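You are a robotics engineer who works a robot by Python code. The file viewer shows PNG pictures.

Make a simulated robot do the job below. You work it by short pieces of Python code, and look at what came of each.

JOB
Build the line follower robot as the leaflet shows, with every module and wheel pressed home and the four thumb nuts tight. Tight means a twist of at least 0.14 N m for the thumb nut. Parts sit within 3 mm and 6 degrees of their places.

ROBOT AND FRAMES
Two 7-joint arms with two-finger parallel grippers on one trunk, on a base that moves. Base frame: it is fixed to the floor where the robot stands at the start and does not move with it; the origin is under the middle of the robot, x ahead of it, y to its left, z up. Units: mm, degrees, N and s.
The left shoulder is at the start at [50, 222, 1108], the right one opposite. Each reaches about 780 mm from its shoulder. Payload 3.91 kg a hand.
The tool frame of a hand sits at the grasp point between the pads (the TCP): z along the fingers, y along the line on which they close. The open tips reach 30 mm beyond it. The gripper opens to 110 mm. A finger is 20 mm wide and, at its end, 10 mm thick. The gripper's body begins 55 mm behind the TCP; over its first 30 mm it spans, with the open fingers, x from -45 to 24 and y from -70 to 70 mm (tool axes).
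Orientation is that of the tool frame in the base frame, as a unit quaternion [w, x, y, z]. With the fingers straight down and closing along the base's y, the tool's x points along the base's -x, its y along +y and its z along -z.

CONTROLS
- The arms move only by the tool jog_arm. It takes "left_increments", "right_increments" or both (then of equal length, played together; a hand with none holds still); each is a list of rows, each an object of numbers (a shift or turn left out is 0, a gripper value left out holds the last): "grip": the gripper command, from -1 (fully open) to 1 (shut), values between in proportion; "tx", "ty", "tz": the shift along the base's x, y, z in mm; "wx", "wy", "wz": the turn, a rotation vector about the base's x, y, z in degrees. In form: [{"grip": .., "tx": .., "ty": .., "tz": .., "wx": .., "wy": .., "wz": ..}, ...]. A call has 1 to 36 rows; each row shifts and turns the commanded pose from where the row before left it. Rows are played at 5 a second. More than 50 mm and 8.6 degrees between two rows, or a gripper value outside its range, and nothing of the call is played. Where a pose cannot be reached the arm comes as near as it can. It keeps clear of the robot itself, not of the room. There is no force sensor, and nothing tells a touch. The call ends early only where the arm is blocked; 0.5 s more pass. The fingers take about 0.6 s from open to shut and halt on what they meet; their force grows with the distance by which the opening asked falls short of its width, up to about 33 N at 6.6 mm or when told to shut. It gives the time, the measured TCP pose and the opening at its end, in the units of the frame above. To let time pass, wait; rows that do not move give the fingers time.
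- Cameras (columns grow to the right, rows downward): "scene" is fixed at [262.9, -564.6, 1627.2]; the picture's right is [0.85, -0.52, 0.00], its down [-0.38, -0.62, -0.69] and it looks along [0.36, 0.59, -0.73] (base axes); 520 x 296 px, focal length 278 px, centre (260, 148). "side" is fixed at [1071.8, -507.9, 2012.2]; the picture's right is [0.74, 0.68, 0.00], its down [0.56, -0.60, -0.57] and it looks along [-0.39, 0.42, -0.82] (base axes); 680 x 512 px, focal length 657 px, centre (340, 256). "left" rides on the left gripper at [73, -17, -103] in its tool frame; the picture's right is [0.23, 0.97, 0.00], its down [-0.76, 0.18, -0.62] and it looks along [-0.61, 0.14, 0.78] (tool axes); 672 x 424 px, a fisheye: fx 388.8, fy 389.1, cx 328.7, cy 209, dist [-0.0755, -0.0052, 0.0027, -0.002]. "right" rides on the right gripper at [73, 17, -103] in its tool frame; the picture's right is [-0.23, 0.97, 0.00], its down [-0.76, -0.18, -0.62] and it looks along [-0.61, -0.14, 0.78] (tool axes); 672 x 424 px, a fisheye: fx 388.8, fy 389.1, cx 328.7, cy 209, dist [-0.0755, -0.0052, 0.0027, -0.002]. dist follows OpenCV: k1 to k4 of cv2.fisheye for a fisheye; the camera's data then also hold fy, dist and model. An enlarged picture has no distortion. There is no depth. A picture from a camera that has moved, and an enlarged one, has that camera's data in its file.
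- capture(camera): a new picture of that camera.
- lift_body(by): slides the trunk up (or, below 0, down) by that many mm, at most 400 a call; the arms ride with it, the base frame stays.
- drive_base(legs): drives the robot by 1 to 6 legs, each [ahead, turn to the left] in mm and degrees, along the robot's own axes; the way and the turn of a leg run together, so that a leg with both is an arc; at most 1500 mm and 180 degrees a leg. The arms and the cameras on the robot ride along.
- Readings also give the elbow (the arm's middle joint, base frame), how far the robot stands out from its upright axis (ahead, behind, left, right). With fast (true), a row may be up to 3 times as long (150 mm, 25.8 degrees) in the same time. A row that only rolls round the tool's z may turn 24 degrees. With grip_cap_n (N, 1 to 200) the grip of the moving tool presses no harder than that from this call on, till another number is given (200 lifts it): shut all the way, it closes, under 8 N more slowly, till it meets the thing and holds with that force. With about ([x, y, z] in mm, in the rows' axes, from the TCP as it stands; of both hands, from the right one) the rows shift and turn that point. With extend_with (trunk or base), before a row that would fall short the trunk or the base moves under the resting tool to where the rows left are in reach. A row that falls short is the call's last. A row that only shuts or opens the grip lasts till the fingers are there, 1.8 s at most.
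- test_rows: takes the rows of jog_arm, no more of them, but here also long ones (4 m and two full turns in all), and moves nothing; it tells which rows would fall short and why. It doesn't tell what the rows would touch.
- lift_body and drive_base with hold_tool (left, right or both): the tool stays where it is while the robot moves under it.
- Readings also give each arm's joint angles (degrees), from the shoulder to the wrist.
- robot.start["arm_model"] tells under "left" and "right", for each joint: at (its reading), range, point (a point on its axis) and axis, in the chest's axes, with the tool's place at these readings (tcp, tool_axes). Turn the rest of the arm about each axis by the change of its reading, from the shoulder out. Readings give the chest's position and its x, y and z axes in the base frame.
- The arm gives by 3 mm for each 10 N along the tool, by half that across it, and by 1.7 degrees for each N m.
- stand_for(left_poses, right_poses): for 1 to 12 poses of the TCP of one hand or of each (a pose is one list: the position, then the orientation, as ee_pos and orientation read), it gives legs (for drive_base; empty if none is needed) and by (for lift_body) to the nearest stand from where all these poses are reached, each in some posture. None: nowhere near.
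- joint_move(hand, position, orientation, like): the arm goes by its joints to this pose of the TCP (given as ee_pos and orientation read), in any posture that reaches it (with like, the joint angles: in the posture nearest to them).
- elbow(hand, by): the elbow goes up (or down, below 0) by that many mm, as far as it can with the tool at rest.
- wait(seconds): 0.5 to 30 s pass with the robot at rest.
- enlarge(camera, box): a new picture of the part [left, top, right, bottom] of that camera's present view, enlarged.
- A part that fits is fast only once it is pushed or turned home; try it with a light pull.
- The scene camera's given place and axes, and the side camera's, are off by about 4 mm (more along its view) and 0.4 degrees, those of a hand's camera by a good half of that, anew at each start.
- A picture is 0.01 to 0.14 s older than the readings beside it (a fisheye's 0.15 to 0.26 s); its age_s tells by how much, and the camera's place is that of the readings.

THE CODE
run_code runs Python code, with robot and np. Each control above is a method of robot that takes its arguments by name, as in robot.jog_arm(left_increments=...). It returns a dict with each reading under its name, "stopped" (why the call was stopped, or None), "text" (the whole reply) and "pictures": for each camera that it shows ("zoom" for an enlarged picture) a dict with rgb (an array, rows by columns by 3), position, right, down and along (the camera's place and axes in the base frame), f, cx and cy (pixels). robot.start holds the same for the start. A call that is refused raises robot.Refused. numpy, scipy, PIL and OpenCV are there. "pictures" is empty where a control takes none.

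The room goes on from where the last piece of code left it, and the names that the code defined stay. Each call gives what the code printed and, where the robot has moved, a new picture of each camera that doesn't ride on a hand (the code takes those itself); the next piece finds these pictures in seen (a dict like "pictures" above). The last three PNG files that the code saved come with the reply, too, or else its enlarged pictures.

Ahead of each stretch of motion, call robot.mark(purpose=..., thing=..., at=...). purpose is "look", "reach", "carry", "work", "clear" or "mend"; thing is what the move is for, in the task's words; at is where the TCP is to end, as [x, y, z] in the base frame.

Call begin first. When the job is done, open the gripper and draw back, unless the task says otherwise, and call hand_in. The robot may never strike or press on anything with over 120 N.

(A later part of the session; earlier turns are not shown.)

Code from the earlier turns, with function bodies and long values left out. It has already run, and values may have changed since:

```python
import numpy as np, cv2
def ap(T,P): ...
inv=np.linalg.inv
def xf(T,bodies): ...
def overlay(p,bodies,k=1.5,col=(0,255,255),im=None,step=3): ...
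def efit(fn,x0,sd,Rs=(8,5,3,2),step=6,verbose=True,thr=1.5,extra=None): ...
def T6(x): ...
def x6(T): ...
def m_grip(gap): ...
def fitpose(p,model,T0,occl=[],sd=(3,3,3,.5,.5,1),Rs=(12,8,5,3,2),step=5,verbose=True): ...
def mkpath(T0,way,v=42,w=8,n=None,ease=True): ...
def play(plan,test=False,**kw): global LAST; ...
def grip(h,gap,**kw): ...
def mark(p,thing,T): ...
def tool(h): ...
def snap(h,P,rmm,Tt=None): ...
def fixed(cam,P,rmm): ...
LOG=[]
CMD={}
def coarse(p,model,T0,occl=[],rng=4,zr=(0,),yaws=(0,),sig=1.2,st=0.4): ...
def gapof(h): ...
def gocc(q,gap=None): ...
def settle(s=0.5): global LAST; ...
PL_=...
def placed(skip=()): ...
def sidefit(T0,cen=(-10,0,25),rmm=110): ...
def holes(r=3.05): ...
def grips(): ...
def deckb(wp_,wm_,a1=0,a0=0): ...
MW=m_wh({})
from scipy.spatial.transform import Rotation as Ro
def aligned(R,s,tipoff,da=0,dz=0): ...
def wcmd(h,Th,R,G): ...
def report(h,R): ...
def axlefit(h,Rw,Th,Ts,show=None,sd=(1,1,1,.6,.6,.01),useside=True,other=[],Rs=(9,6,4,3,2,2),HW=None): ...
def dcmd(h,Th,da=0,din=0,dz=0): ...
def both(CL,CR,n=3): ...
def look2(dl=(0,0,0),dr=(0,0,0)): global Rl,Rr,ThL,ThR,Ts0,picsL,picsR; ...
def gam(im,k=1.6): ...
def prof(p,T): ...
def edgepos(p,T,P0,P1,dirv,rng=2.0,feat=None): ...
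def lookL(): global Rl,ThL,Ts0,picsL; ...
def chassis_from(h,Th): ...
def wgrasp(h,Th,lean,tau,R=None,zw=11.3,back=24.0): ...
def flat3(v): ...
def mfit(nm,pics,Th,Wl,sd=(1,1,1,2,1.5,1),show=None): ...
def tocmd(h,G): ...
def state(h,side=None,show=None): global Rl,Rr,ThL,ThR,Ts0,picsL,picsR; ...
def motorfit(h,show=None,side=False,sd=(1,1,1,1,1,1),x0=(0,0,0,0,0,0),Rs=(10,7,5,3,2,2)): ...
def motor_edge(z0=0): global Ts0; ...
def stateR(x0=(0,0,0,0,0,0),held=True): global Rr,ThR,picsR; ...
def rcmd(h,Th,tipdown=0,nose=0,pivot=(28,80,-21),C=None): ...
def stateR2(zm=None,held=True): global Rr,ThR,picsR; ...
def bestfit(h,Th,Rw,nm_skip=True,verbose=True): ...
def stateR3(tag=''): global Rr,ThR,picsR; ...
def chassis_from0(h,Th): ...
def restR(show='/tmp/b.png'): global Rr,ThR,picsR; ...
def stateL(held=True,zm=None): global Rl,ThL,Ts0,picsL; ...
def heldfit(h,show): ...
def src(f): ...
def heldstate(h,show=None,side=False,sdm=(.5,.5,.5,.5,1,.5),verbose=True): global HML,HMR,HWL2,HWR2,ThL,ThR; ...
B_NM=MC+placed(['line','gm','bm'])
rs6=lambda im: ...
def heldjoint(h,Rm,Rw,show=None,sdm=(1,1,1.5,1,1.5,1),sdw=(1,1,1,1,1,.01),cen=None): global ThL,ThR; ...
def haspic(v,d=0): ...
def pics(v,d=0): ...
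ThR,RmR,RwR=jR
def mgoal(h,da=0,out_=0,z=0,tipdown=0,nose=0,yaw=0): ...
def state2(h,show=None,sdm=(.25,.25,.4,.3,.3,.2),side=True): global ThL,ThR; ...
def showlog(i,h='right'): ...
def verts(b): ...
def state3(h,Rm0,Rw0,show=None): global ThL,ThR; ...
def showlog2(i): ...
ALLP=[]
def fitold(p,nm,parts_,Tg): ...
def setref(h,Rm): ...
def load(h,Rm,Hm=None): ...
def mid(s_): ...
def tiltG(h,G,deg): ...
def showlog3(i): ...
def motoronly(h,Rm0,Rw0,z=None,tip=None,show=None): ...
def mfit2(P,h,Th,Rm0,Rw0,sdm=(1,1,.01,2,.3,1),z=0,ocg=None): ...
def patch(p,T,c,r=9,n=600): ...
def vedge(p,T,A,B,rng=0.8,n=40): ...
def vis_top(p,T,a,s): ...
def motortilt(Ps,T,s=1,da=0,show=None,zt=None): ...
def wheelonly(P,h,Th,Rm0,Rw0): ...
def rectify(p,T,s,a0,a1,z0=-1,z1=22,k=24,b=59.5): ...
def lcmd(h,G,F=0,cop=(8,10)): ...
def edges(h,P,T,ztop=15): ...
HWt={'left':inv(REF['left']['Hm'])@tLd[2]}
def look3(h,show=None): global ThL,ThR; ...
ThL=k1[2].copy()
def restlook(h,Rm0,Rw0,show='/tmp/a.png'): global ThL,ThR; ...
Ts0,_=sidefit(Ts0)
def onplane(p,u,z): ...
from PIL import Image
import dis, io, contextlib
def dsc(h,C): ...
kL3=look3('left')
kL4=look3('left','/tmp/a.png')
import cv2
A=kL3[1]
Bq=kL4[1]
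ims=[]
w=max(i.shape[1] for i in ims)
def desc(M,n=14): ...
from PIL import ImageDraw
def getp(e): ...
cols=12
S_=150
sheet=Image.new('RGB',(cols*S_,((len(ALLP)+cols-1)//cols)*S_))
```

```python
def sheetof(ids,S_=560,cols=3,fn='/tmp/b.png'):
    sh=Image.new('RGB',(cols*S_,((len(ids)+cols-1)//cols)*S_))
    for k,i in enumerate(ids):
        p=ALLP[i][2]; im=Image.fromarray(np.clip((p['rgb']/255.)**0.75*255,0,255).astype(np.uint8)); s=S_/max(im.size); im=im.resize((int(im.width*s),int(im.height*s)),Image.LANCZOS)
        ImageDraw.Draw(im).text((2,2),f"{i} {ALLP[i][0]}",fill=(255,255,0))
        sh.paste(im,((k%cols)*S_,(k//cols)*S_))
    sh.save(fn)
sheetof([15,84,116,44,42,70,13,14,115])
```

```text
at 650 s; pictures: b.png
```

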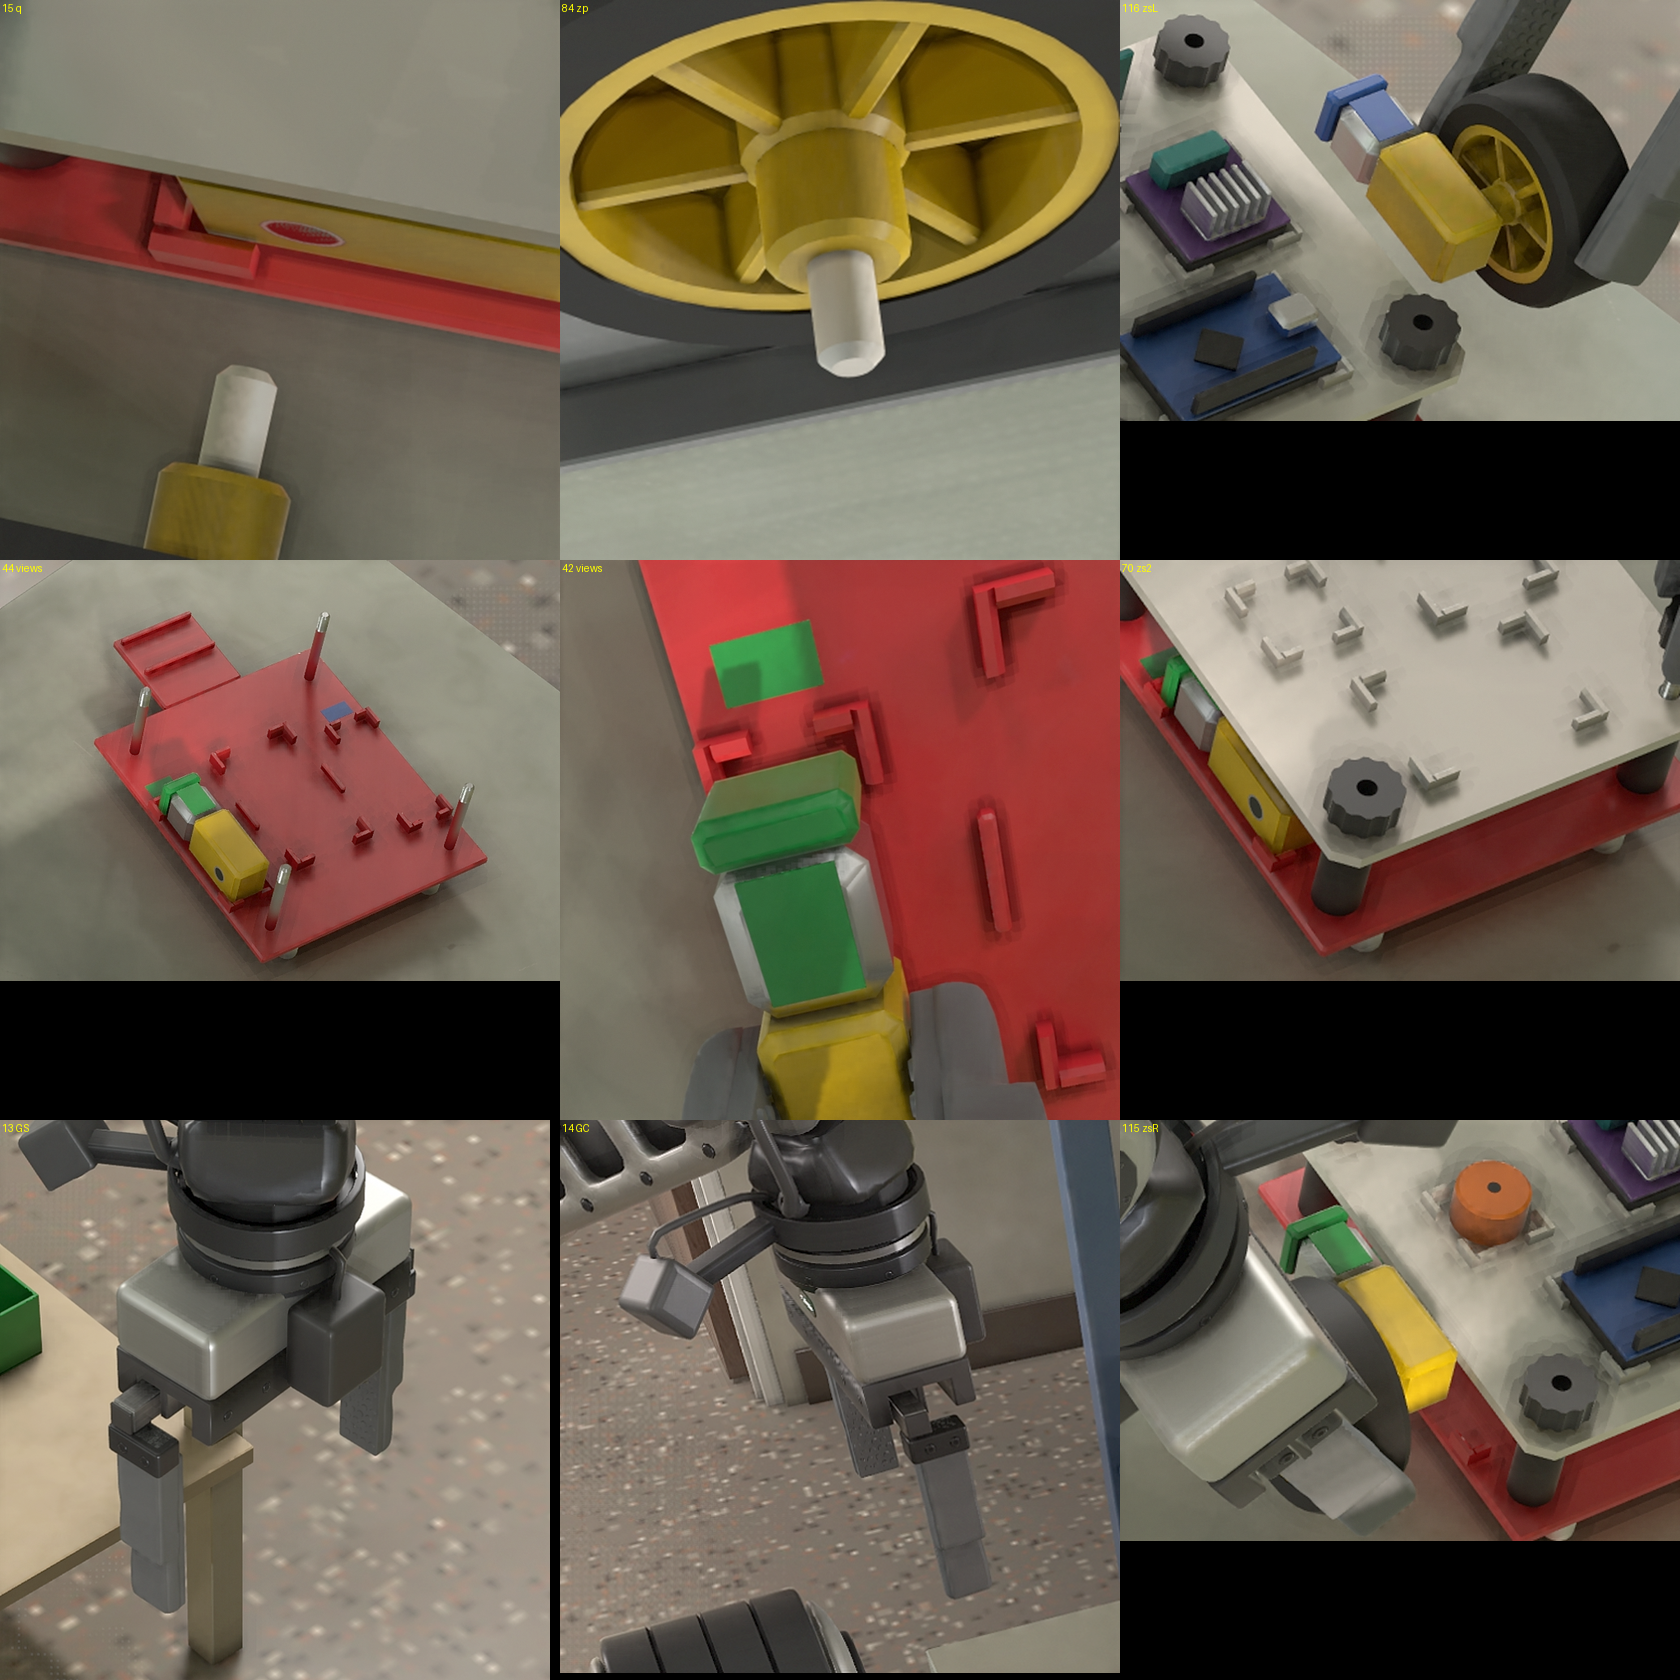

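```python
print(len(LOG)); print([type(x) for x in LOG[0]]); print(str(LOG[0])[:600])
def line_(e):
    t=e[0]; d=e[1]
    return t,d
for e in LOG[:45]:
    s=''
    for x in e:
        if isinstance(x,(int,float)): s+='%.1f '%x
        elif isinstance(x,dict):
            for h,v in x.items():
                if isinstance(v,np.ndarray) and v.shape==(4,4): s+=h[0]+str(v[:3,3].round(1))+' '
        elif isinstance(x,np.ndarray) and x.shape==(4,4): s+=str(x[:3,3].round(1))
        elif isinstance(x,str): s+=x+' '
    print(s[:150])
```

```text
260
[<class 'dict'>, <class 'dict'>]
({'left': array([[  -1.  ,   -0.09,    0.  ,  495.  ],
       [  -0.09,    1.  ,    0.  ,  615.  ],
       [   0.  ,    0.  ,   -1.  , 1100.  ],
       [   0.  ,    0.  ,    0.  ,    1.  ]]), 'right': array([[   0.68,    0.73,    0.  ,  515.43],
       [   0.73,   -0.68,    0.  , -275.79],
       [   0.  ,    0.  ,   -1.  ,  905.27],
       [   0.  ,    0.  ,    0.  ,    1.  ]])}, {'stopped': None, 'text': "time_s: 14.1\nleft_ee_pos: [496.5, 615.6, 1100.0]\nleft_orientation: [0.0, -0.046, 0.999, -0.001]\nleft_finger_gap: 110.0\nleft_joint angles: [125.5, 57.2, -98.9, 107.2, -65.2, 104.2, -137.
l[ 495.  615. 1100.] r[ 515.4 -275.8  905.3] 
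l[ 495.  615. 1100.] r[ 512.1 -277.6  859.1] 
l[ 495.  615. 1100.] r[ 512.1 -277.6  859.1] 
l[ 495.  615. 1100.] r[671.4 313.1 897.6] 
l[ 495.  615. 1100.] r[673.4 311.1 884.2] 
l[ 495.  615. 1100.] r[673.7 311.2 872.2] 
l[ 495.  615. 1100.] r[673.7 311.2 869.2] 
l[ 495.  615. 1100.] r[673.7 311.2 878.2] 
l[ 495.  615. 1100.] r[673.7 311.2 875.9] 
l[ 495.  615. 1100.] r[ 704.6 -286.4  907.1] 
l[ 495.  615. 1100.] r[ 704.1 -286.4  860.6] 
l[ 495.  615. 1100.] r[704.5 407.1 891.5] 
l[ 495.  615. 1100.] r[705.6 407.1 871.4] 
l[ 495.  615. 1100.] r[705.6 407.1 881.4] 
l[ 495.  615. 1100.] r[705.6 407.1 878.2] 
l[ 495.  615. 1100.] r[572.6 -37.7 901.2] 
l[ 495.  615. 1100.] r[571.2 -39.  856.2] 
l[ 495.  615. 1100.] r[676.3 363.9 890.3] 
l[ 495.  615. 1100.] r[678.1 364.3 868. ] 
l[ 495.  615. 1100.] r[678.1 364.3 878.5] 
l[ 495.  615. 1100.] r[677.8 363.9 862.6] 
l[ 495.  615. 1100.] r[677.8 363.9 876.6] 
l[ 495.  615. 1100.] r[677.8 363.9 872.6] 
l[ 495.  615. 1100.] r[677.8 363.9 872.6] 
l[ 495.  615. 1100.] r[562.3  65.  904.5] 
l[ 495.  615. 1100.] r[562.9  62.7 864.8] 
l[ 495.  615. 1100.] r[575.6 400.8 887.9] 
l[ 495.  615. 1100.] r[576.7 399.2 872.2] 
l[ 495.  615. 1100.] r[576.7 399.2 868.2] 
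l[ 495.  615. 1100.] r[576.7 399.2 878.7] 
l[ 495.  615. 1100.] r[576.7 399.2 875.2] 
l[ 495.  615. 1100.] r[ 502.4 -338.1  902.8] 
l[ 495.  615. 1100.] r[ 502.5 -336.7  865.7] 
l[ 495.  615. 1100.] r[677.9 364.7 909.1] 
l[ 495.  615. 1100.] r[677.4 363.7 874. ] 
l[ 495.  615. 1100.] r[677.4 363.7 886. ] 
l[ 495.  615. 1100.] r[677.4 363.7 882.5] 
l[ 495.  615. 1100.] r[509.5 -76.9 904.2] 
l[ 495.  615. 1100.] r[509.9 -77.6 871.8] 
l[ 495.  615. 1100.] r[606.7 337.2 943.1] 
l[ 495.  615. 1100.] r[607.7 336.4 887.7] 
l[ 495.  615. 1100.] r[607.7 336.4 887.7] 
l[ 495.  615. 1100.] r[ 503.2 -121.7  904.2] 
l[ 495.  615. 1100.] r[ 503.4 -122.3  870.8] 
l[ 495.  615. 1100.] r[641.3 429.7 943.7]
at 650 s; pictures: none, as the robot has not moved
```

```python
def row(i):
    c,r=LOG[i]
    s='%3d %5.0f '%(i,r['time_s'])
    for h in ('left','right'):
        C=inv(Ts0)@c[h]; m=ap(inv(Ts0),np.array(r[h+'_ee_pos'],float))
        s+='| %s %6.1f %6.1f %5.1f off %4.1f %4.1f %4.1f g%3.0f '%(h[0],*C[:3,3],*(np.ravel(m)-C[:3,3]),r[h+'_finger_gap'])
    return s
for i in range(165,212): print(row(i))
```

```text
165   493 | l -246.2   -6.0 161.3 off  0.3  0.8  0.4 g 80 | r  -50.0   -6.9  90.6 off  0.3  1.6  0.4 g 44 
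166   496 | l -246.2   -6.0 161.3 off  0.1  0.8  0.5 g 80 | r  -48.3   -8.1  77.8 off -0.8  0.8  3.8 g 44 
167   497 | l -246.2   -6.0 161.3 off  0.4  0.9  0.4 g 80 | r  -48.2   -8.1  83.2 off -0.7 -0.2 -2.0 g 44 
168   498 | l -246.2   -6.0 161.3 off  0.3  0.9  0.4 g 80 | r  -48.2   -8.1  81.6 off -0.6  0.8 -0.0 g 52 
169   503 | l -246.2   -6.0 161.3 off  0.4  0.9  0.5 g 80 | r  167.1 -635.9  52.6 off  1.2 -0.3 -1.0 g 78 
170   506 | l -246.2   -6.0 161.3 off  0.3  0.9  0.4 g 80 | r  169.0 -651.3  18.5 off -1.5 -0.6 -0.6 g 63 
171   510 | l -246.2   -6.0 161.3 off  0.3  0.8  0.5 g 80 | r  -28.8 -202.4  32.7 off -0.4  0.7  0.7 g 63 
172   512 | l -246.2   -6.0 161.3 off  0.2  0.8  0.4 g 80 | r  -28.9 -202.5  24.4 off  0.4  1.3 -1.0 g 74 
173   516 | l  -38.0 -156.2  68.6 off  0.2  1.8  0.6 g 80 | r  151.3 -433.5  38.9 off -0.5 -0.7 -1.2 g 78 
174   519 | l  -31.0 -169.5  32.8 off -1.0 -0.3  0.3 g 63 | r  141.8 -415.1  12.0 off -0.9  0.5 -0.7 g 64 
175   523 | l   21.4  107.5  36.0 off  0.2 -0.7  0.7 g 63 | r   84.7 -194.3  36.8 off  1.1 -0.2 -3.6 g 64 
176   524 | l   21.4  107.5  36.0 off -0.1 -0.7  1.1 g 63 | r   84.7 -194.3  31.9 off -0.5 -0.7 -0.6 g 64 
177   525 | l   21.4  107.5  36.0 off -0.9 -1.2  1.8 g 63 | r   84.7 -194.3  30.1 off -0.2  0.0  0.6 g 64 
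178   529 | l   21.4  107.5  36.0 off -0.8 -1.1  1.7 g 63 | r  111.0 -202.8  33.1 off -0.9 -0.4  0.3 g 73 
179   530 | l   21.4  107.5  36.0 off -0.7 -1.2  1.6 g 63 | r  111.0 -202.8  33.1 off -1.0 -0.3  0.4 g 63 
180   534 | l   20.5   98.9  29.2 off  0.4  0.8  1.9 g 63 | r   28.9 -121.0  37.4 off -1.5  1.5 -0.1 g 63 
181   535 | l   20.5   98.9  29.2 off  0.4  0.7  1.9 g 63 | r   28.4 -112.5  32.4 off -0.3  1.4  1.2 g 63 
182   537 | l   20.8   91.3  29.2 off  0.2  2.2  1.1 g 63 | r   27.9 -106.0  32.3 off -0.5  0.5  1.9 g 63 
183   538 | l   20.8   90.5  28.4 off  0.1  1.2  2.8 g 63 | r   27.7 -105.2  31.4 off -0.5 -0.0  1.1 g 63 
184   539 | l   20.8   88.6  29.3 off  0.0  3.4  1.6 g 63 | r   27.7 -103.2  32.3 off -0.9 -0.3  1.6 g 63 
185   540 | l   20.8   86.6  29.7 off  0.2  4.5  0.8 g 63 | r   27.7 -101.2  32.5 off -1.4  0.1  0.7 g 63 
186   542 | l   20.9   81.6  29.8 off -0.2  2.3  0.4 g 63 | r   27.7  -99.1  32.5 off -1.1 -0.2 -0.7 g 63 
187   543 | l   20.9   81.1  29.8 off -1.0  1.0  2.4 g 63 | r   27.6  -96.1  32.5 off  0.3 -2.2  0.8 g 63 
188   544 | l   20.9   80.3  29.8 off -1.0  2.2  2.4 g 63 | r   27.6  -95.3  32.5 off  0.3 -2.5  0.8 g 63 
189   545 | l   20.8   83.7  29.7 off  0.2  0.3  1.4 g 63 | r   27.7  -99.3  32.5 off  0.6  2.3  1.3 g 63 
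190   546 | l   20.8   84.3  29.7 off  0.3 -0.1  1.4 g 63 | r   27.7  -99.9  32.5 off -1.1  1.2 -0.1 g 63 
191   548 | l   20.8   84.3  29.7 off  0.3 -0.0  1.4 g 63 | r   27.7  -99.9  32.5 off -1.2  0.5  0.2 g 74 
192   549 | l   20.8   88.3  29.7 off  1.2 -2.9  0.4 g 63 | r   27.7  -99.9  32.5 off -1.1  0.7  0.6 g 74 
193   550 | l   20.8   91.3  29.7 off  0.8 -1.2  0.6 g 63 | r   27.7  -99.9  32.5 off -1.2  0.8  0.6 g 74 
194   553 | l   20.6  108.3  29.7 off  1.0 -0.5 -0.4 g 77 | r   27.8 -112.9  32.6 off -0.9  0.7  0.0 g 74 
195   554 | l   21.3   92.6  30.8 off  1.3 -0.6  0.1 g 77 | r   28.2  -97.0  31.1 off  0.7  0.3 -1.2 g 74 
196   558 | l   21.3   92.6  30.8 off  1.4 -0.5  0.1 g 77 | r   28.2  -97.0  33.7 off -0.5  2.0 -0.8 g 64 
197   560 | l   21.3   92.6  30.8 off  1.2 -0.4  0.3 g 77 | r   28.2  -97.0  29.9 off  1.2  1.6  0.4 g 63 
198   561 | l   21.3   92.6  30.8 off  1.2 -0.8  0.4 g 77 | r   28.2  -97.0  28.3 off  1.1  1.5  1.5 g 63 
199   562 | l   21.3   92.6  30.8 off  1.0 -0.6  0.5 g 77 | r   28.2  -97.0  26.7 off -0.5  2.1  3.4 g 63 
200   563 | l   21.3   92.6  30.8 off  1.0 -0.6  0.4 g 77 | r   28.0  -96.3  26.9 off  0.2  0.8  3.3 g 63 
201   565 | l   21.3   92.6  30.8 off  1.4 -0.1  1.1 g 77 | r   28.6  -96.7  38.6 off -1.3  0.7 -0.4 g 63 
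202   566 | l   21.3   92.6  30.8 off  0.9 -0.1  1.3 g 77 | r   28.6  -96.6  33.6 off -1.1  1.2 -1.3 g 63 
203   568 | l   21.3   92.6  30.8 off  0.8 -0.4  1.6 g 77 | r   28.5  -96.7  29.5 off  0.7  2.6  1.5 g 63 
204   569 | l   21.3   92.6  30.8 off  0.5 -0.3  1.6 g 77 | r   28.4  -96.7  27.7 off -0.8  1.7  2.1 g 63 
205   570 | l   21.3   92.6  30.8 off  0.6 -0.5  1.7 g 77 | r   28.4  -96.7  26.4 off -0.8  1.9  3.6 g 63 
206   572 | l   21.3   92.6  30.8 off  0.8 -0.2  1.4 g 77 | r   28.5  -96.9  30.7 off -0.0  1.5  0.1 g 63 
207   572 | l   21.3   92.6  30.8 off  0.8 -0.2  1.5 g 77 | r   28.5  -96.9  30.7 off -0.0  1.5  0.1 g 64 
208   574 | l   21.3   92.6  30.8 off  0.9 -0.1  1.4 g 77 | r   28.5  -96.7  33.5 off -1.3  0.6 -2.0 g 64 
209   576 | l   21.3   92.6  30.8 off  0.9 -0.1  1.4 g 77 | r   28.5  -96.3  34.3 off -0.9  1.3 -1.2 g 64 
210   577 | l   21.3   92.6  30.8 off  0.7 -0.3  1.6 g 77 | r   28.5  -96.4  31.7 off -0.1  0.5  0.1 g 64 
211   578 | l   21.3   92.6  30.8 off  0.7 -0.3  1.5 g 77 | r   28.4  -96.2  30.3 off  0.7 -0.4  1.5 g 64
at 650 s; pictures: none, as the robot has not moved
```

```python
for i in range(212,260): print(row(i))
```

```text
212   580 | l   21.3   92.6  30.8 off  0.6 -0.6  1.8 g 77 | r   28.4  -95.4  27.9 off  0.6 -0.7  4.4 g 64 
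213   582 | l   21.3   92.6  30.8 off  0.8 -0.2  1.5 g 77 | r   28.5  -96.4  31.2 off -0.4  2.0 -2.1 g 72 
214   583 | l   21.3   92.6  30.8 off  0.8 -0.3  1.4 g 77 | r   28.2  -96.4  31.2 off  0.1  2.0 -1.8 g 64 
215   585 | l   21.3   92.6  30.8 off  0.8 -0.2  1.4 g 77 | r   28.2  -95.7  33.0 off  1.2  1.4 -1.9 g 64 
216   587 | l   21.3   92.6  30.8 off  0.8 -0.2  1.3 g 64 | r   28.2  -95.7  33.0 off  1.2  1.4 -2.0 g 64 
217   589 | l   21.3   91.9  32.6 off  1.4  0.4  0.1 g 64 | r   28.2  -95.7  33.0 off  1.3  1.4 -2.0 g 64 
218   592 | l   21.2  123.0  63.8 off -0.2  1.2  0.3 g 64 | r   28.9 -126.6  65.4 off  0.1 -0.1 -0.6 g 64 
219   595 | l   20.8   91.4  40.1 off  1.9  0.8  0.1 g 64 | r   28.3  -95.3  41.2 off -1.0  0.2 -1.7 g 64 
220   596 | l   19.7   90.9  39.3 off  0.8  1.7  0.8 g 64 | r   28.5  -95.3  34.2 off -1.2  0.7 -1.0 g 64 
221   597 | l   19.7   90.9  39.3 off  0.7  1.4  0.8 g 64 | r   28.7  -95.5  31.8 off -0.1  0.0  0.3 g 64 
222   598 | l   19.7   90.9  39.3 off  0.6  1.1  0.8 g 64 | r   28.5  -95.4  30.3 off -0.2 -0.1  1.7 g 64 
223   600 | l   19.7   90.9  39.3 off  0.6 -0.8  0.5 g 64 | r   28.5  -95.2  29.0 off -1.0 -0.4  1.5 g 64 
224   601 | l   19.7   90.9  39.3 off  0.6 -0.7  0.4 g 64 | r   28.5  -95.2  29.0 off -0.3  1.2  0.8 g 64 
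225   602 | l   19.7   90.9  39.3 off  0.9 -0.6  0.2 g 64 | r   28.5  -95.2  33.8 off  0.0  0.9 -1.5 g 64 
226   604 | l   20.0   92.1  33.5 off  0.8  0.6  0.8 g 64 | r   28.5  -95.2  33.8 off -0.0  1.2 -1.4 g 64 
227   605 | l   20.2   91.9  29.9 off  0.5  1.6  3.1 g 64 | r   28.5  -95.2  33.8 off -0.2  1.3 -1.2 g 64 
228   606 | l   20.2   91.5  28.5 off  0.3  0.8  2.1 g 64 | r   28.5  -95.2  33.8 off -0.9  1.0 -0.4 g 64 
229   608 | l   19.6   91.0  33.4 off -0.2  1.3 -0.0 g 64 | r   28.5  -95.2  33.8 off -0.7  0.9 -0.5 g 64 
230   609 | l   20.2   92.3  41.1 off -0.4  0.7 -1.1 g 64 | r   28.5  -95.1  42.1 off -0.8  1.5 -2.3 g 63 
231   611 | l   20.6   92.5  33.4 off  1.3  1.3 -0.3 g 64 | r   28.5  -95.1  42.1 off -0.9  1.5 -2.5 g 63 
232   612 | l   20.3   91.8  30.9 off  0.5  0.7  2.4 g 64 | r   28.5  -95.1  42.1 off -0.9  1.5 -2.4 g 63 
233   613 | l   20.4   91.8  29.2 off  0.6  1.6  1.8 g 64 | r   28.5  -95.1  42.1 off -1.0  1.4 -2.4 g 63 
234   614 | l   20.4   91.9  31.0 off  0.4  1.4 -0.1 g 64 | r   28.5  -95.1  42.1 off -0.9  1.5 -2.4 g 63 
235   616 | l   20.4   91.9  31.0 off  0.9 -0.4 -1.3 g 74 | r   28.5  -95.1  42.1 off -0.9  1.5 -2.4 g 63 
236   618 | l   20.4   91.9  31.0 off  1.0 -0.2 -1.1 g 64 | r   28.5  -95.1  42.1 off -0.9  1.5 -2.5 g 63 
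237   619 | l   20.4   91.3  33.4 off  0.9  0.7 -0.5 g 64 | r   28.5  -95.1  42.1 off -0.8  1.5 -2.5 g 63 
238   621 | l   20.6   91.7  30.7 off  0.7 -0.2  0.5 g 69 | r   28.5  -95.1  42.1 off -0.9  1.5 -2.5 g 63 
239   622 | l   20.6   91.7  30.7 off  0.8 -0.4  0.3 g 63 | r   28.5  -95.1  42.1 off -0.9  1.5 -2.5 g 63 
240   624 | l   20.4   91.8  30.1 off  1.4 -1.0  1.5 g 63 | r   28.5  -95.1  42.1 off -1.0  1.4 -2.4 g 63 
241   625 | l   20.4   91.9  28.2 off  0.3 -0.7  3.0 g 63 | r   28.5  -95.1  42.1 off -1.1  1.2 -2.3 g 63 
242   626 | l   20.3   91.8  30.6 off  0.4 -0.7  1.1 g 63 | r   28.5  -95.1  42.1 off  0.2  0.3 -2.9 g 63 
243   627 | l   20.3   91.8  30.6 off  0.5 -0.6  1.1 g 63 | r   27.4  -96.2  34.4 off -1.0  1.0 -2.5 g 63 
244   628 | l   20.3   91.8  30.6 off  0.6  0.2  0.7 g 63 | r   28.1  -95.3  31.3 off  0.7  0.8 -0.1 g 63 
245   630 | l   20.3   91.4  28.0 off -0.6 -0.7  1.6 g 63 | r   28.1  -95.3  31.3 off  0.7  1.0  0.1 g 63 
246   631 | l   20.6   90.8  24.8 off -0.6 -0.3  5.1 g 63 | r   28.1  -95.3  31.3 off  0.6  0.8  0.1 g 63 
247   632 | l   20.1   91.5  29.8 off -0.2 -1.0 -0.1 g 63 | r   28.1  -95.3  31.3 off  0.6  0.9  0.0 g 63 
248   634 | l   20.0   91.6  30.6 off -0.7 -0.8 -0.7 g 73 | r   28.1  -95.3  31.3 off  0.7  1.1  0.0 g 63 
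249   636 | l   20.0   91.6  30.6 off -1.0  0.2  2.7 g 64 | r   28.1  -95.3  31.3 off  0.7  1.1  0.0 g 63 
250   637 | l   20.3   91.3  32.1 off  0.2 -0.2  0.9 g 64 | r   28.1  -95.3  31.3 off  0.7  1.1 -0.1 g 63 
251   638 | l   20.4   91.3  41.1 off  0.1 -0.1 -0.4 g 64 | r   27.5  -95.6  42.0 off -0.1 -0.3 -1.0 g 63 
252   640 | l   20.2   91.1  34.1 off -0.1  0.1  1.2 g 64 | r   27.0  -95.9  33.7 off  0.2  0.1 -1.3 g 63 
253   641 | l   19.7   91.3  30.7 off  0.0  0.1  3.1 g 64 | r   26.7  -95.7  31.7 off -0.0  0.8 -0.2 g 63 
254   643 | l   20.2   91.1  28.8 off  0.1 -1.4  3.8 g 64 | r   26.7  -95.7  29.5 off -0.3  0.5  1.8 g 63 
255   644 | l   20.2   91.1  28.8 off  0.1 -1.3  3.8 g 64 | r   26.7  -95.7  31.4 off -0.3 -0.7  0.5 g 63 
256   646 | l   20.0   91.4  30.8 off  0.2 -1.8  1.7 g 64 | r   26.8  -96.0  32.8 off  0.1 -0.5 -0.9 g 63 
257   647 | l   20.0   91.4  30.8 off  0.1 -0.5 -0.1 g 72 | r   26.8  -96.0  32.8 off  0.0 -0.5 -0.8 g 63 
258   648 | l   20.0   91.4  30.8 off  0.3 -0.6  0.4 g 65 | r   26.8  -96.0  32.8 off  0.0 -0.5 -0.8 g 63 
259   650 | l   20.0   91.4  33.3 off  1.4 -1.0 -0.2 g 65 | r   26.8  -96.0  32.8 off  0.0 -0.5 -0.8 g 63
at 650 s; pictures: none, as the robot has not moved
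```

```python
Rch=Ts0[:3,:3]
def comp(C,f,r):
    """C: unloaded command (world). f: force of the hand on the world (chassis axes), acting at r from the TCP (chassis axes, mm)"""
    fw=Rch@np.asarray(f,float); rw=Rch@np.asarray(r,float); t=C[:3,2]
    d=0.15*fw+0.15*t*(t@fw); w=1.7*np.cross(rw/1000,fw)
    D=C.copy(); D[:3,3]+=d; D[:3,:3]=Ro.from_rotvec(np.radians(w)).as_matrix()@C[:3,:3]
    return D
GL0=mgoal('left',-0.3,0.3,0.0,0.5,0.2,-0.1); GR0=mgoal('right',-0.3,0.35,1.0,0.3,0.1,0.0)
# check against the older function
Ca=lcmd('left',GL0,10); Cb=comp(lcmd('left',GL0,0),[0,0,-10],[8-21.2,50-92.4,-32])
print((Ca[:3,3]-Cb[:3,3]).round(2), np.degrees(Ro.from_matrix(Ca[:3,:3]@Cb[:3,:3].T).as_rotvec()).round(2))
mark("mend","left motor",lcmd('left',GL0,4))
grip('left',0,grip_cap_n=200)
Cup=CMD['left'].copy(); Cup[2,3]+=2.2
CL1=lcmd('left',GL0,4); CR1=lcmd('right',GR0,4)
play({'left':([Cup,Cup,Cup]+list(mkpath(Cup,[CL1],n=4)),{}),'right':([CMD['right']]*3+list(mkpath(CMD['right'],[CR1],n=4)),{})}); settle()
kL5=look3('left','/tmp/a.png'); load('left',kL5[0])
kR5=look3('right','/tmp/b.png'); load('right',kR5[0])
```

```text
[-0.07  0.7   0.06] [-0.11  0.19 -0.01]
 t=650.7 left cmd [739.21 458.24 874.28] psi 66.7 off [ 1.  -1.3 -0.2] [0.1 0.2 0.3] gap 63.6 J [  86   14 -100   45  -52   69 -110]
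 t=652.2 left cmd [739.28 458.41 871.31] psi 66.6 off [ 0.4 -0.6  1.9] [-0.2  0.4  0.4] gap 63.6 J [  86   13 -100   44  -52   69 -110]
 t=652.2 right cmd [673.9  282.34 872.5 ] psi -112.8 off [-0.2 -0.4 -0.1] [ 0.1 -0.3  0.5] gap 63.2 J [  80   47  -92  107 -103   53    8]
left rigid : da 0.27 out 0.22 z -0.55 | tipdown 0.60 nose 0.25 yaw -0.04
left fitted: da 0.18 out 0.35 z -0.51 | tipdown 0.52 nose 0.28 yaw -0.27
left tip: da -0.60 off face -8.67 dz 2.76 | hub off face 0.30 | yaw -1.56 pitch 0.09
   TCP [21.79 92.51 32.58] cmd-TCP z 838.74
   edges: rear 39.31 front -23.22 lower -0.52 -> middle 7.93 out(5mm) 0.47 lean out -0.33 nose 0.14
   give [ 0.5  -0.12  0.53] [-0.12 -0.02  0.06] force [ 3.5 -1.2  2.8] moment about the motor [ 0.09  0.07 -0.13]
right rigid : da -0.35 out 0.37 z 1.13 | tipdown 0.18 nose 0.10 yaw 0.29
right fitted: da -0.02 out 0.34 z 1.08 | tipdown 0.13 nose 0.15 yaw 0.46
right tip: da -0.17 off face -8.66 dz 1.97 | hub off face 0.31 | yaw -0.34 pitch -0.10
   TCP [ 28.33 -94.88  32.14] cmd-TCP z 840.35
   edges: rear 38.39 front -24.19 lower 1.22 -> middle 8.10 out(5mm) 0.58 lean out 2.06 nose -9.52
   give [0.18 0.02 1.04] [0.35 0.09 0.29] force [1.2 1.6 4.4] moment about the motor [-0.04 -0.    0.26]
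at 653 s; pictures: scene, side, a.png, b.png
```

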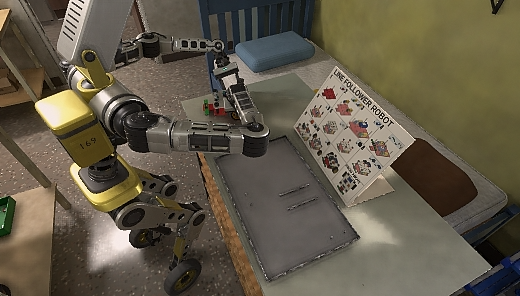

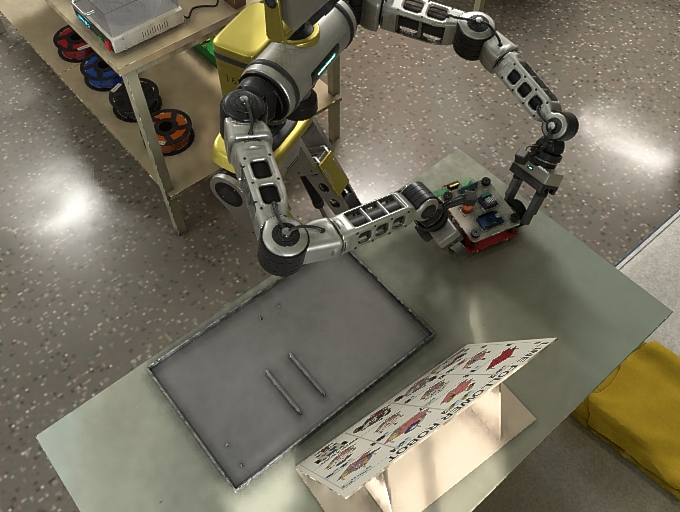

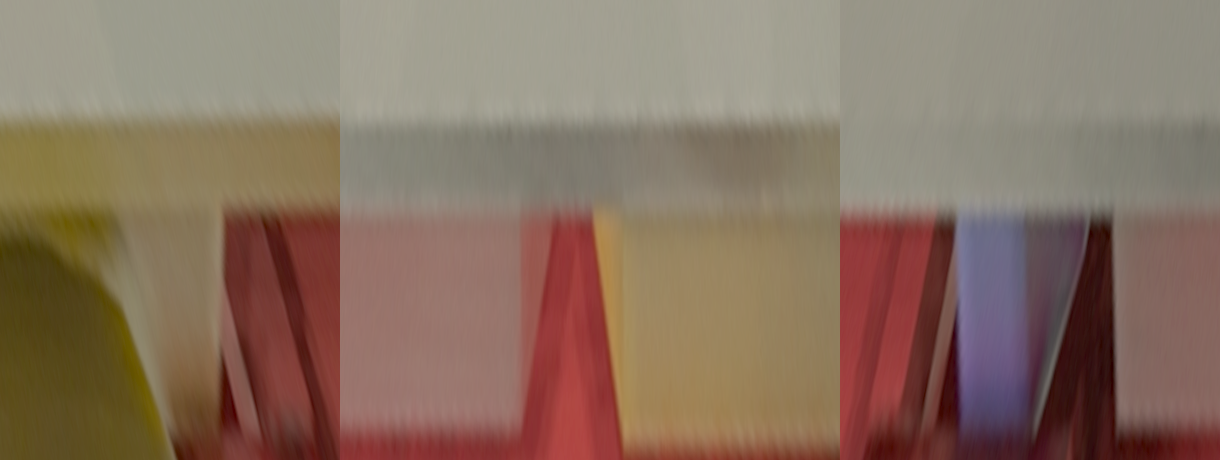

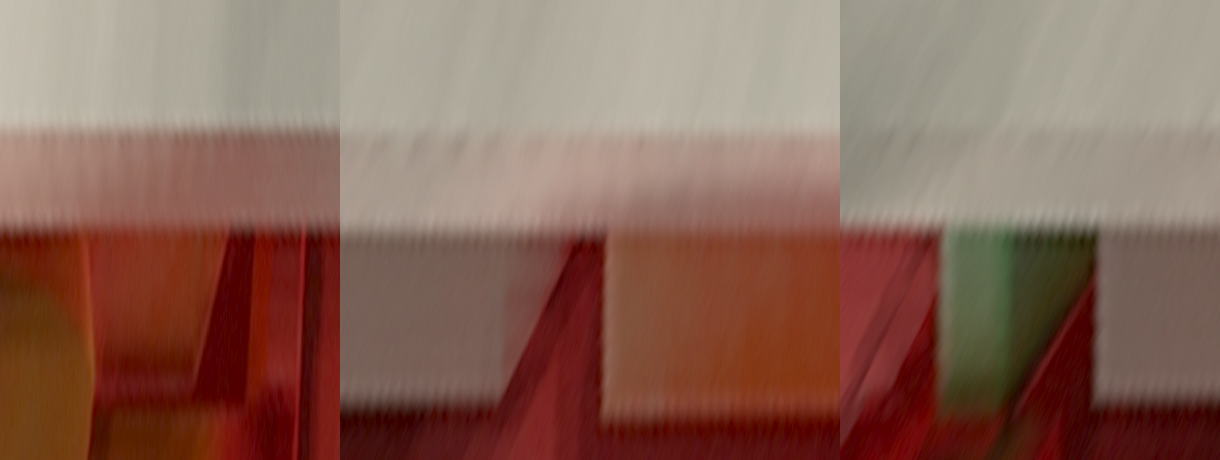

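```python
GL0=mgoal('left',0.0,0.4,-0.3,0.6,0.2,-0.1); GR0=mgoal('right',-0.3,0.4,1.1,0.4,0.1,0.1)
def pullcmd(T):
    CL_=comp(lcmd('left',GL0,3),[0,T,0],[0,59.4-92.5,3.5-32.6])
    CR_=comp(lcmd('right',GR0,3),[0,-T,0],[0,-59.4+94.9,3.5-32.1])
    return CL_,CR_
CLp,CRp=pullcmd(35); dsc('left',CLp); dsc('right',CRp)
mark("mend","wheels: pull off the motors",CLp)
both(CLp,CRp,1)
kL6=look3('left'); load('left',kL6[0])
kR6=look3('right'); load('right',kR6[0])
def pair(pl,pr,fn='/tmp/a.png',g=0.7):
    Image.fromarray(np.clip((np.hstack([pl['rgb'],pr['rgb']])/255.)**g*255,0,255).astype(np.uint8)).save(fn)
pair(kL6[1][0],kR6[1][0]); pair(kL6[1][1],kR6[1][1],'/tmp/b.png')
```

```text
left shift [-0.34  6.5   2.12] turn [1.78 0.01 0.01]
right shift [ 0.09 -6.51  2.72] turn [-1.74  0.03  0.09]
 t=653.3 left cmd [741.44 464.53 873.47] psi 66.1 off [ 1.7 -1.2  1.6] [-0.2  0.   0.6] gap 63.6 J [  86   14 -101   44  -53   68 -110]
 t=653.3 right cmd [671.51 276.27 875.18] psi -112.7 off [-0.3  0.5 -0.9] [-0.3 -0.3  0.3] gap 63.2 J [  81   48  -92  108 -102   56    8]
left rigid : da 0.11 out 4.25 z -0.40 | tipdown 2.76 nose 0.51 yaw -0.04
left fitted: da -0.13 out 4.33 z -0.38 | tipdown 2.73 nose 0.51 yaw -0.15
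left tip: da -0.47 off face -4.51 dz 1.74 | hub off face 4.44 | yaw -0.68 pitch -3.73
   TCP [21.48 95.25 34.37] cmd-TCP z 839.10
   edges: rear 38.31 front -22.43 lower 4.53 -> middle 7.98 out(5mm) -0.11 lean out 0.12 nose 0.97
   give [ 0.52 -3.88  0.2 ] [ 0.26 -0.28  0.04] force [  2.  -23.3   6.3] moment about the motor [ 1.22 -0.18 -0.37]
right rigid : da -1.16 out 10.82 z 4.07 | tipdown 7.03 nose -0.12 yaw 0.24
right fitted: da -1.55 out 10.60 z 4.07 | tipdown 7.03 nose -0.08 yaw -0.71
right tip: da -1.02 off face 0.77 dz 4.40 | hub off face 9.66 | yaw -0.32 pitch -7.57
   TCP [  27.58 -101.35   40.1 ] cmd-TCP z 835.07
   edges: rear 39.01 front -23.01 lower 5.82 -> middle 8.61 out(5mm) 0.23 lean out 1.46 nose -1.83
   give [-0.65  0.08  6.29] [-4.75  0.27  0.14] force [-4.6  8.1 24.3] moment about the motor [-4.07 -0.51  0.06]
at 654 s; pictures: scene, side, a.png, b.png
```

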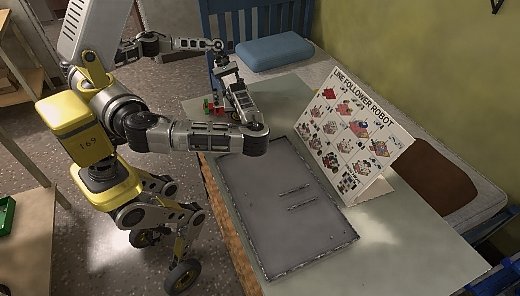

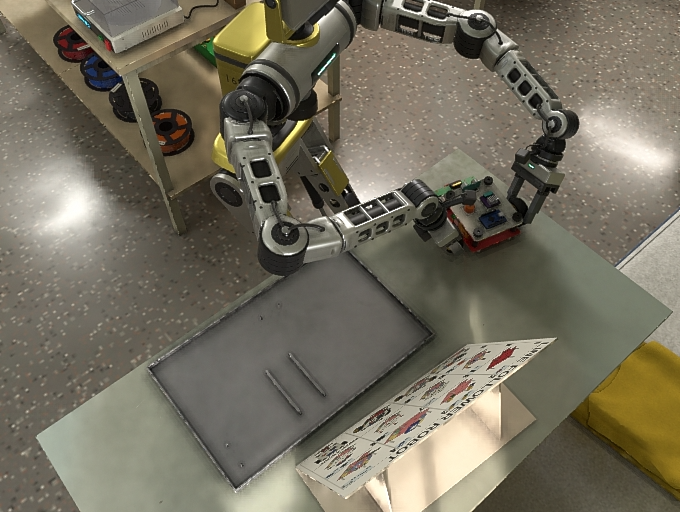

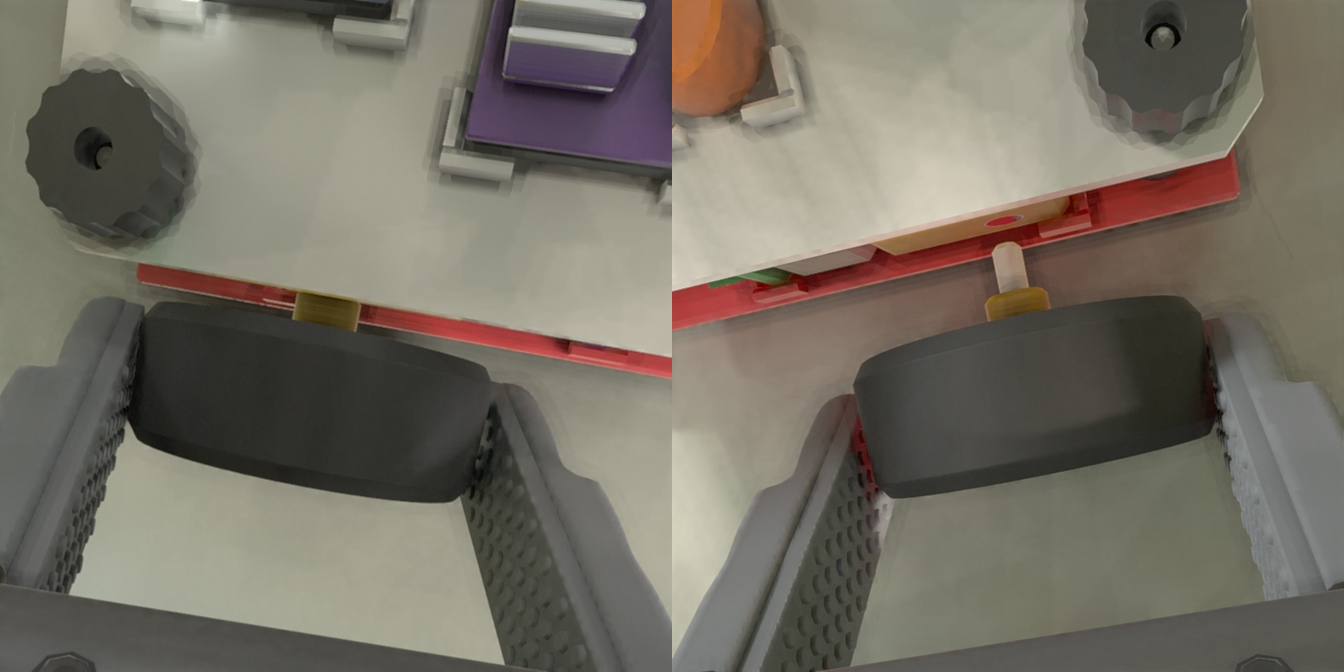

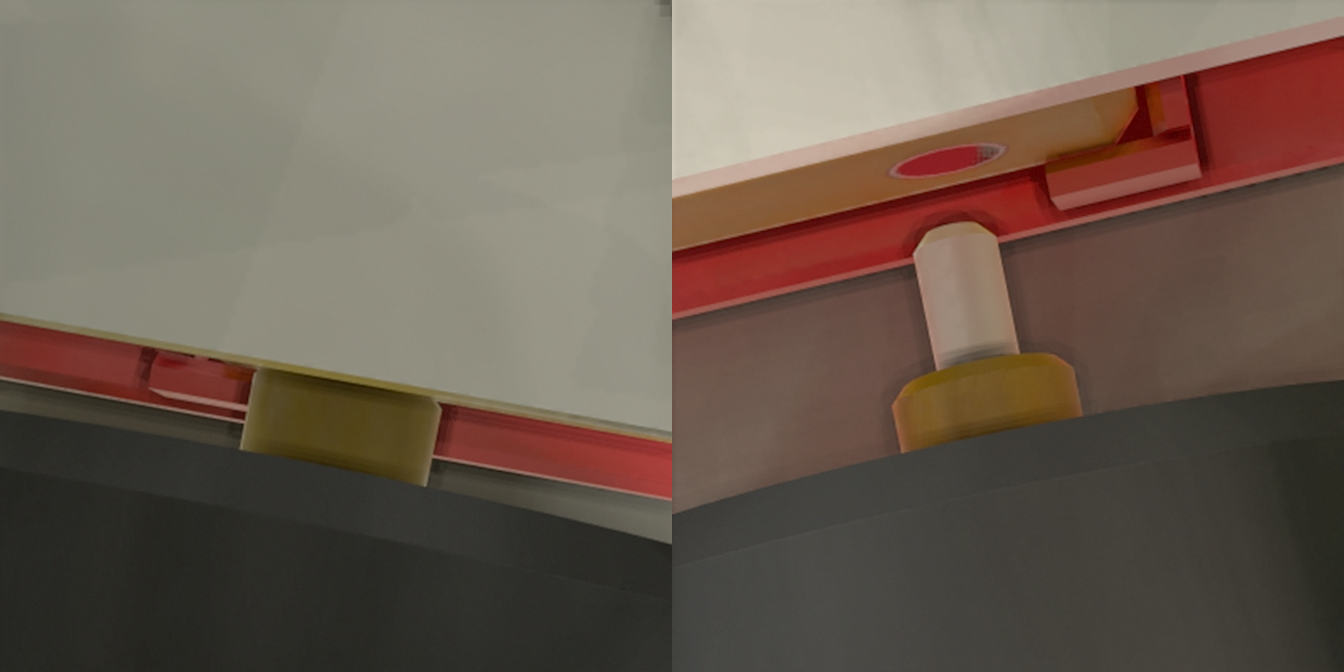

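```python
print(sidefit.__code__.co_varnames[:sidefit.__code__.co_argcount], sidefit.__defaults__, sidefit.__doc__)
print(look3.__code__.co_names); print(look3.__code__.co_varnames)
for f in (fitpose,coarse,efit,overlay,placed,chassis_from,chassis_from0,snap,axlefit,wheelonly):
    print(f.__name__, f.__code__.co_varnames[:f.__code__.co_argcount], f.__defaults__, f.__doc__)
print(x6(Ts0), x6(ThL), x6(ThR), x6(kL6[2]), x6(kR6[2]), x6(kL5[2]), x6(kR5[2]))
z=robot.enlarge(camera="side", box=[440,170,540,260])
```

```text
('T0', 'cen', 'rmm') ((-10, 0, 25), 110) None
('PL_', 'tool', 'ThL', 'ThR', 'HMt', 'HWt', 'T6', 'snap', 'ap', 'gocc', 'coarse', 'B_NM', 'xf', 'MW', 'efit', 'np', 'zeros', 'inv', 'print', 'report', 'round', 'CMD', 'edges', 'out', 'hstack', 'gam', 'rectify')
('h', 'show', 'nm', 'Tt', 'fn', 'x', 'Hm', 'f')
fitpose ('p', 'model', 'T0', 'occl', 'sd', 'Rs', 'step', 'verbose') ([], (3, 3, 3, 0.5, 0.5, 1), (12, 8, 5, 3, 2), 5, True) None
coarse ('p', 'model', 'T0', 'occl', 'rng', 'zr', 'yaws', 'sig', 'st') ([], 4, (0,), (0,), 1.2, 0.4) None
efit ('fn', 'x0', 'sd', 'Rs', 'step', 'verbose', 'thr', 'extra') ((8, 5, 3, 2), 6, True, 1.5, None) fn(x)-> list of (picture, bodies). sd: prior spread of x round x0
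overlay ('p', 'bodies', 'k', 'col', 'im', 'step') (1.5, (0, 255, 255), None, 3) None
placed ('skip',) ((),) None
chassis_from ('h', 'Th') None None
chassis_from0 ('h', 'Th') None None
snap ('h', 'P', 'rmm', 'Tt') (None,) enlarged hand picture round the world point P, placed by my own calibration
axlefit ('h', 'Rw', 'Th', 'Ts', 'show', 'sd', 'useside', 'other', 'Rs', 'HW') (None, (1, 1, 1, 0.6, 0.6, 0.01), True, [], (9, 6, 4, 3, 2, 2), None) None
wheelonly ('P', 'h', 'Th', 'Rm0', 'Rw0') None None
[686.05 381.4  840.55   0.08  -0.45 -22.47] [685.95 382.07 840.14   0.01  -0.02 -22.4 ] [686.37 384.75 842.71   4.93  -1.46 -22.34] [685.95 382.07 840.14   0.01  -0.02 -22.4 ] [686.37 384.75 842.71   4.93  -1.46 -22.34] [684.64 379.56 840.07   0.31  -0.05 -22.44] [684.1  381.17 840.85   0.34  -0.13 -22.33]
at 654 s; pictures: 2511_zoom.png
```

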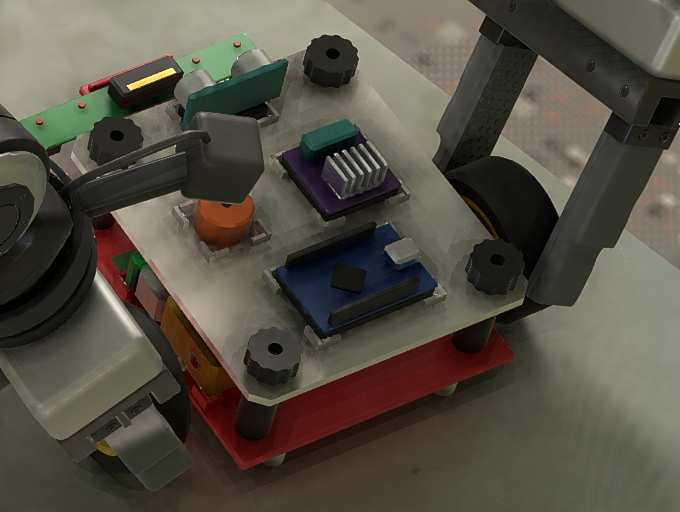

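```python
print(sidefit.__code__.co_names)
zp_=z['pictures']['zoom']
def resid(p,T,B=B_NM,occl=[]):
    return None
best=[]
for db in (0,4,8):
    for roll in (-4,0,4):
        T0_=Ts0@T6([0,db,0,roll,0,0])
        try:
            with contextlib.redirect_stdout(io.StringIO()) as buf:
                T_=fitpose(zp_,B_NM,T0_,occl=gocc('left')+gocc('right') if isinstance(gocc('left'),list) else [],sd=(3,3,3,3,3,2))
            print(db,roll,x6(T_) if isinstance(T_,np.ndarray) else T_,buf.getvalue().strip().split('\n')[-1][:120])
        except Exception as e:
            print('err',e); break
```

```text
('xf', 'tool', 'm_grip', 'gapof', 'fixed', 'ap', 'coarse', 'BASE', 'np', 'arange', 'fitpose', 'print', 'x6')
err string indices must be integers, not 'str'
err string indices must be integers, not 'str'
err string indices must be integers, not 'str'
at 654 s; pictures: none, as the robot has not moved
```

```python
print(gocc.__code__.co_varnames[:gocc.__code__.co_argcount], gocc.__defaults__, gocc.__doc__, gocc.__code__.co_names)
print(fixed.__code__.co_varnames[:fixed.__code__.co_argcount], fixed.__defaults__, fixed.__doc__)
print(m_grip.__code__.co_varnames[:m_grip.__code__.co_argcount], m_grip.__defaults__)
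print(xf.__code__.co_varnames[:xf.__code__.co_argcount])
def showdis(f):
    out_=[]
    for i in dis.get_instructions(f):
        if i.opname in('LOAD_GLOBAL','LOAD_FAST','LOAD_CONST','LOAD_ATTR','LOAD_METHOD','STORE_FAST','LOAD_DEREF','STORE_DEREF','STORE_GLOBAL','KW_NAMES'):
            a=i.argrepr.replace('NULL + ','').replace('NULL|self + ','')
            out_.append(('=>'+a+';\n') if i.opname.startswith('STORE') else ('.'+a if i.opname in('LOAD_ATTR','LOAD_METHOD') else a[:40]))
        elif i.opname=='BINARY_OP': out_.append(i.argrepr)
        elif i.opname.startswith('CALL'): out_.append('()')
    print(f.__name__,':',' '.join(out_))
showdis(sidefit); showdis(look3)
for c in look3.__code__.co_consts:
    if hasattr(c,'co_code') and c.co_name=='fn':
        import types
        print('fn:',' '.join(i.argrepr for i in dis.get_instructions(c) if i.argrepr))
```

```text
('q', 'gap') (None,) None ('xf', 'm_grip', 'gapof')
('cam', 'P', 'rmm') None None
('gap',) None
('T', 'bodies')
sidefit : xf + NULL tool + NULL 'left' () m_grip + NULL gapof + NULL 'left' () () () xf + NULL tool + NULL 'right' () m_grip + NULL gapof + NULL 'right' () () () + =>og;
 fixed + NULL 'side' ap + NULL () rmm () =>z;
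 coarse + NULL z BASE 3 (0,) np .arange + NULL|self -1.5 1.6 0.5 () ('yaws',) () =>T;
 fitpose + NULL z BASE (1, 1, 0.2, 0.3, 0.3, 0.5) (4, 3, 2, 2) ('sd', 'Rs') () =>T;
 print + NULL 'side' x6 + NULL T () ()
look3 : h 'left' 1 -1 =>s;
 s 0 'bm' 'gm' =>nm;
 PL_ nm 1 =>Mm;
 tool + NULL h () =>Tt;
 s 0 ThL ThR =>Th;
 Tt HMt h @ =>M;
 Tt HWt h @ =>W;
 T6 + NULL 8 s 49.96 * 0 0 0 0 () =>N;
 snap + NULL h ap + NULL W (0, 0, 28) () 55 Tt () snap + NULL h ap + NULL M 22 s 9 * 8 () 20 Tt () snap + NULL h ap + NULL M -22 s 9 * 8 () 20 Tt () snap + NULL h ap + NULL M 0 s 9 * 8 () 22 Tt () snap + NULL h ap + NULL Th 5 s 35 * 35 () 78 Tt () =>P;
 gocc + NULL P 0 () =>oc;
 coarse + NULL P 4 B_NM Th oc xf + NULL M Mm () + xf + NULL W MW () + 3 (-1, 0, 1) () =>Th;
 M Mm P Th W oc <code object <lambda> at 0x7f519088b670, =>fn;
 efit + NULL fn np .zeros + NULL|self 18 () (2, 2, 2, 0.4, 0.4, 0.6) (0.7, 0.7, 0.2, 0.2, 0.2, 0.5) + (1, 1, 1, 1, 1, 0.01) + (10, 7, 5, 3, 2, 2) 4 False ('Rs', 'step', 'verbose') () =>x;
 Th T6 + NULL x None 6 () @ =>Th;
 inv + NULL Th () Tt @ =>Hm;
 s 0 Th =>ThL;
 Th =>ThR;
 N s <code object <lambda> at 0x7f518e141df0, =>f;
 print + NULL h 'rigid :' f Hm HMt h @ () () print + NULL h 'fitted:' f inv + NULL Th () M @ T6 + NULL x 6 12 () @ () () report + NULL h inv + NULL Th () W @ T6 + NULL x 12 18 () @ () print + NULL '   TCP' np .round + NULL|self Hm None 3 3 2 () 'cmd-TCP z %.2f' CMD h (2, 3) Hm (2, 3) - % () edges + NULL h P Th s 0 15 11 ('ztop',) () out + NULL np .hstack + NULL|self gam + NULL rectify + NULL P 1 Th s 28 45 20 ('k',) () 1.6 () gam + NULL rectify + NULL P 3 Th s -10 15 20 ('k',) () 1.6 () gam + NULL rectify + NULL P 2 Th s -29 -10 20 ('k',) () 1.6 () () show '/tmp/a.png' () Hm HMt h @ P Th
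at 654 s; pictures: none, as the robot has not moved
```

```python
og=xf(tool('left'),m_grip(gapof('left')))+xf(tool('right'),m_grip(gapof('right')))+xf(tool('left')@HWt['left'],MW)+xf(tool('right')@HWt['right'],MW)
zs_n=fixed('side',ap(Ts0,(-10,0,25)),110)
for db in (0,4,8):
    for roll in (-4,0,4):
        T0_=Ts0@T6(0,db,0,roll,0,0)
        with contextlib.redirect_stdout(io.StringIO()) as buf:
            T_=coarse(zs_n,B_NM,T0_,og,3,(0,),np.arange(-1.5,1.6,0.5))
            T_=fitpose(zs_n,B_NM,T_,og,sd=(3,3,2,3,3,1),Rs=(6,4,3,2,2))
        print(db,roll,x6(inv(Ts0)@T_),buf.getvalue().strip().split('\n')[-1][:120])
```

```text
Traceback (most recent call last):
  File "code377", line 5, in <module>
    T0_=Ts0@T6(0,db,0,roll,0,0)
            ~~^^^^^^^^^^^^^^^^^
TypeError: T6() takes 1 positional argument but 6 were given
at 654 s; pictures: 2512_zoom.png
```

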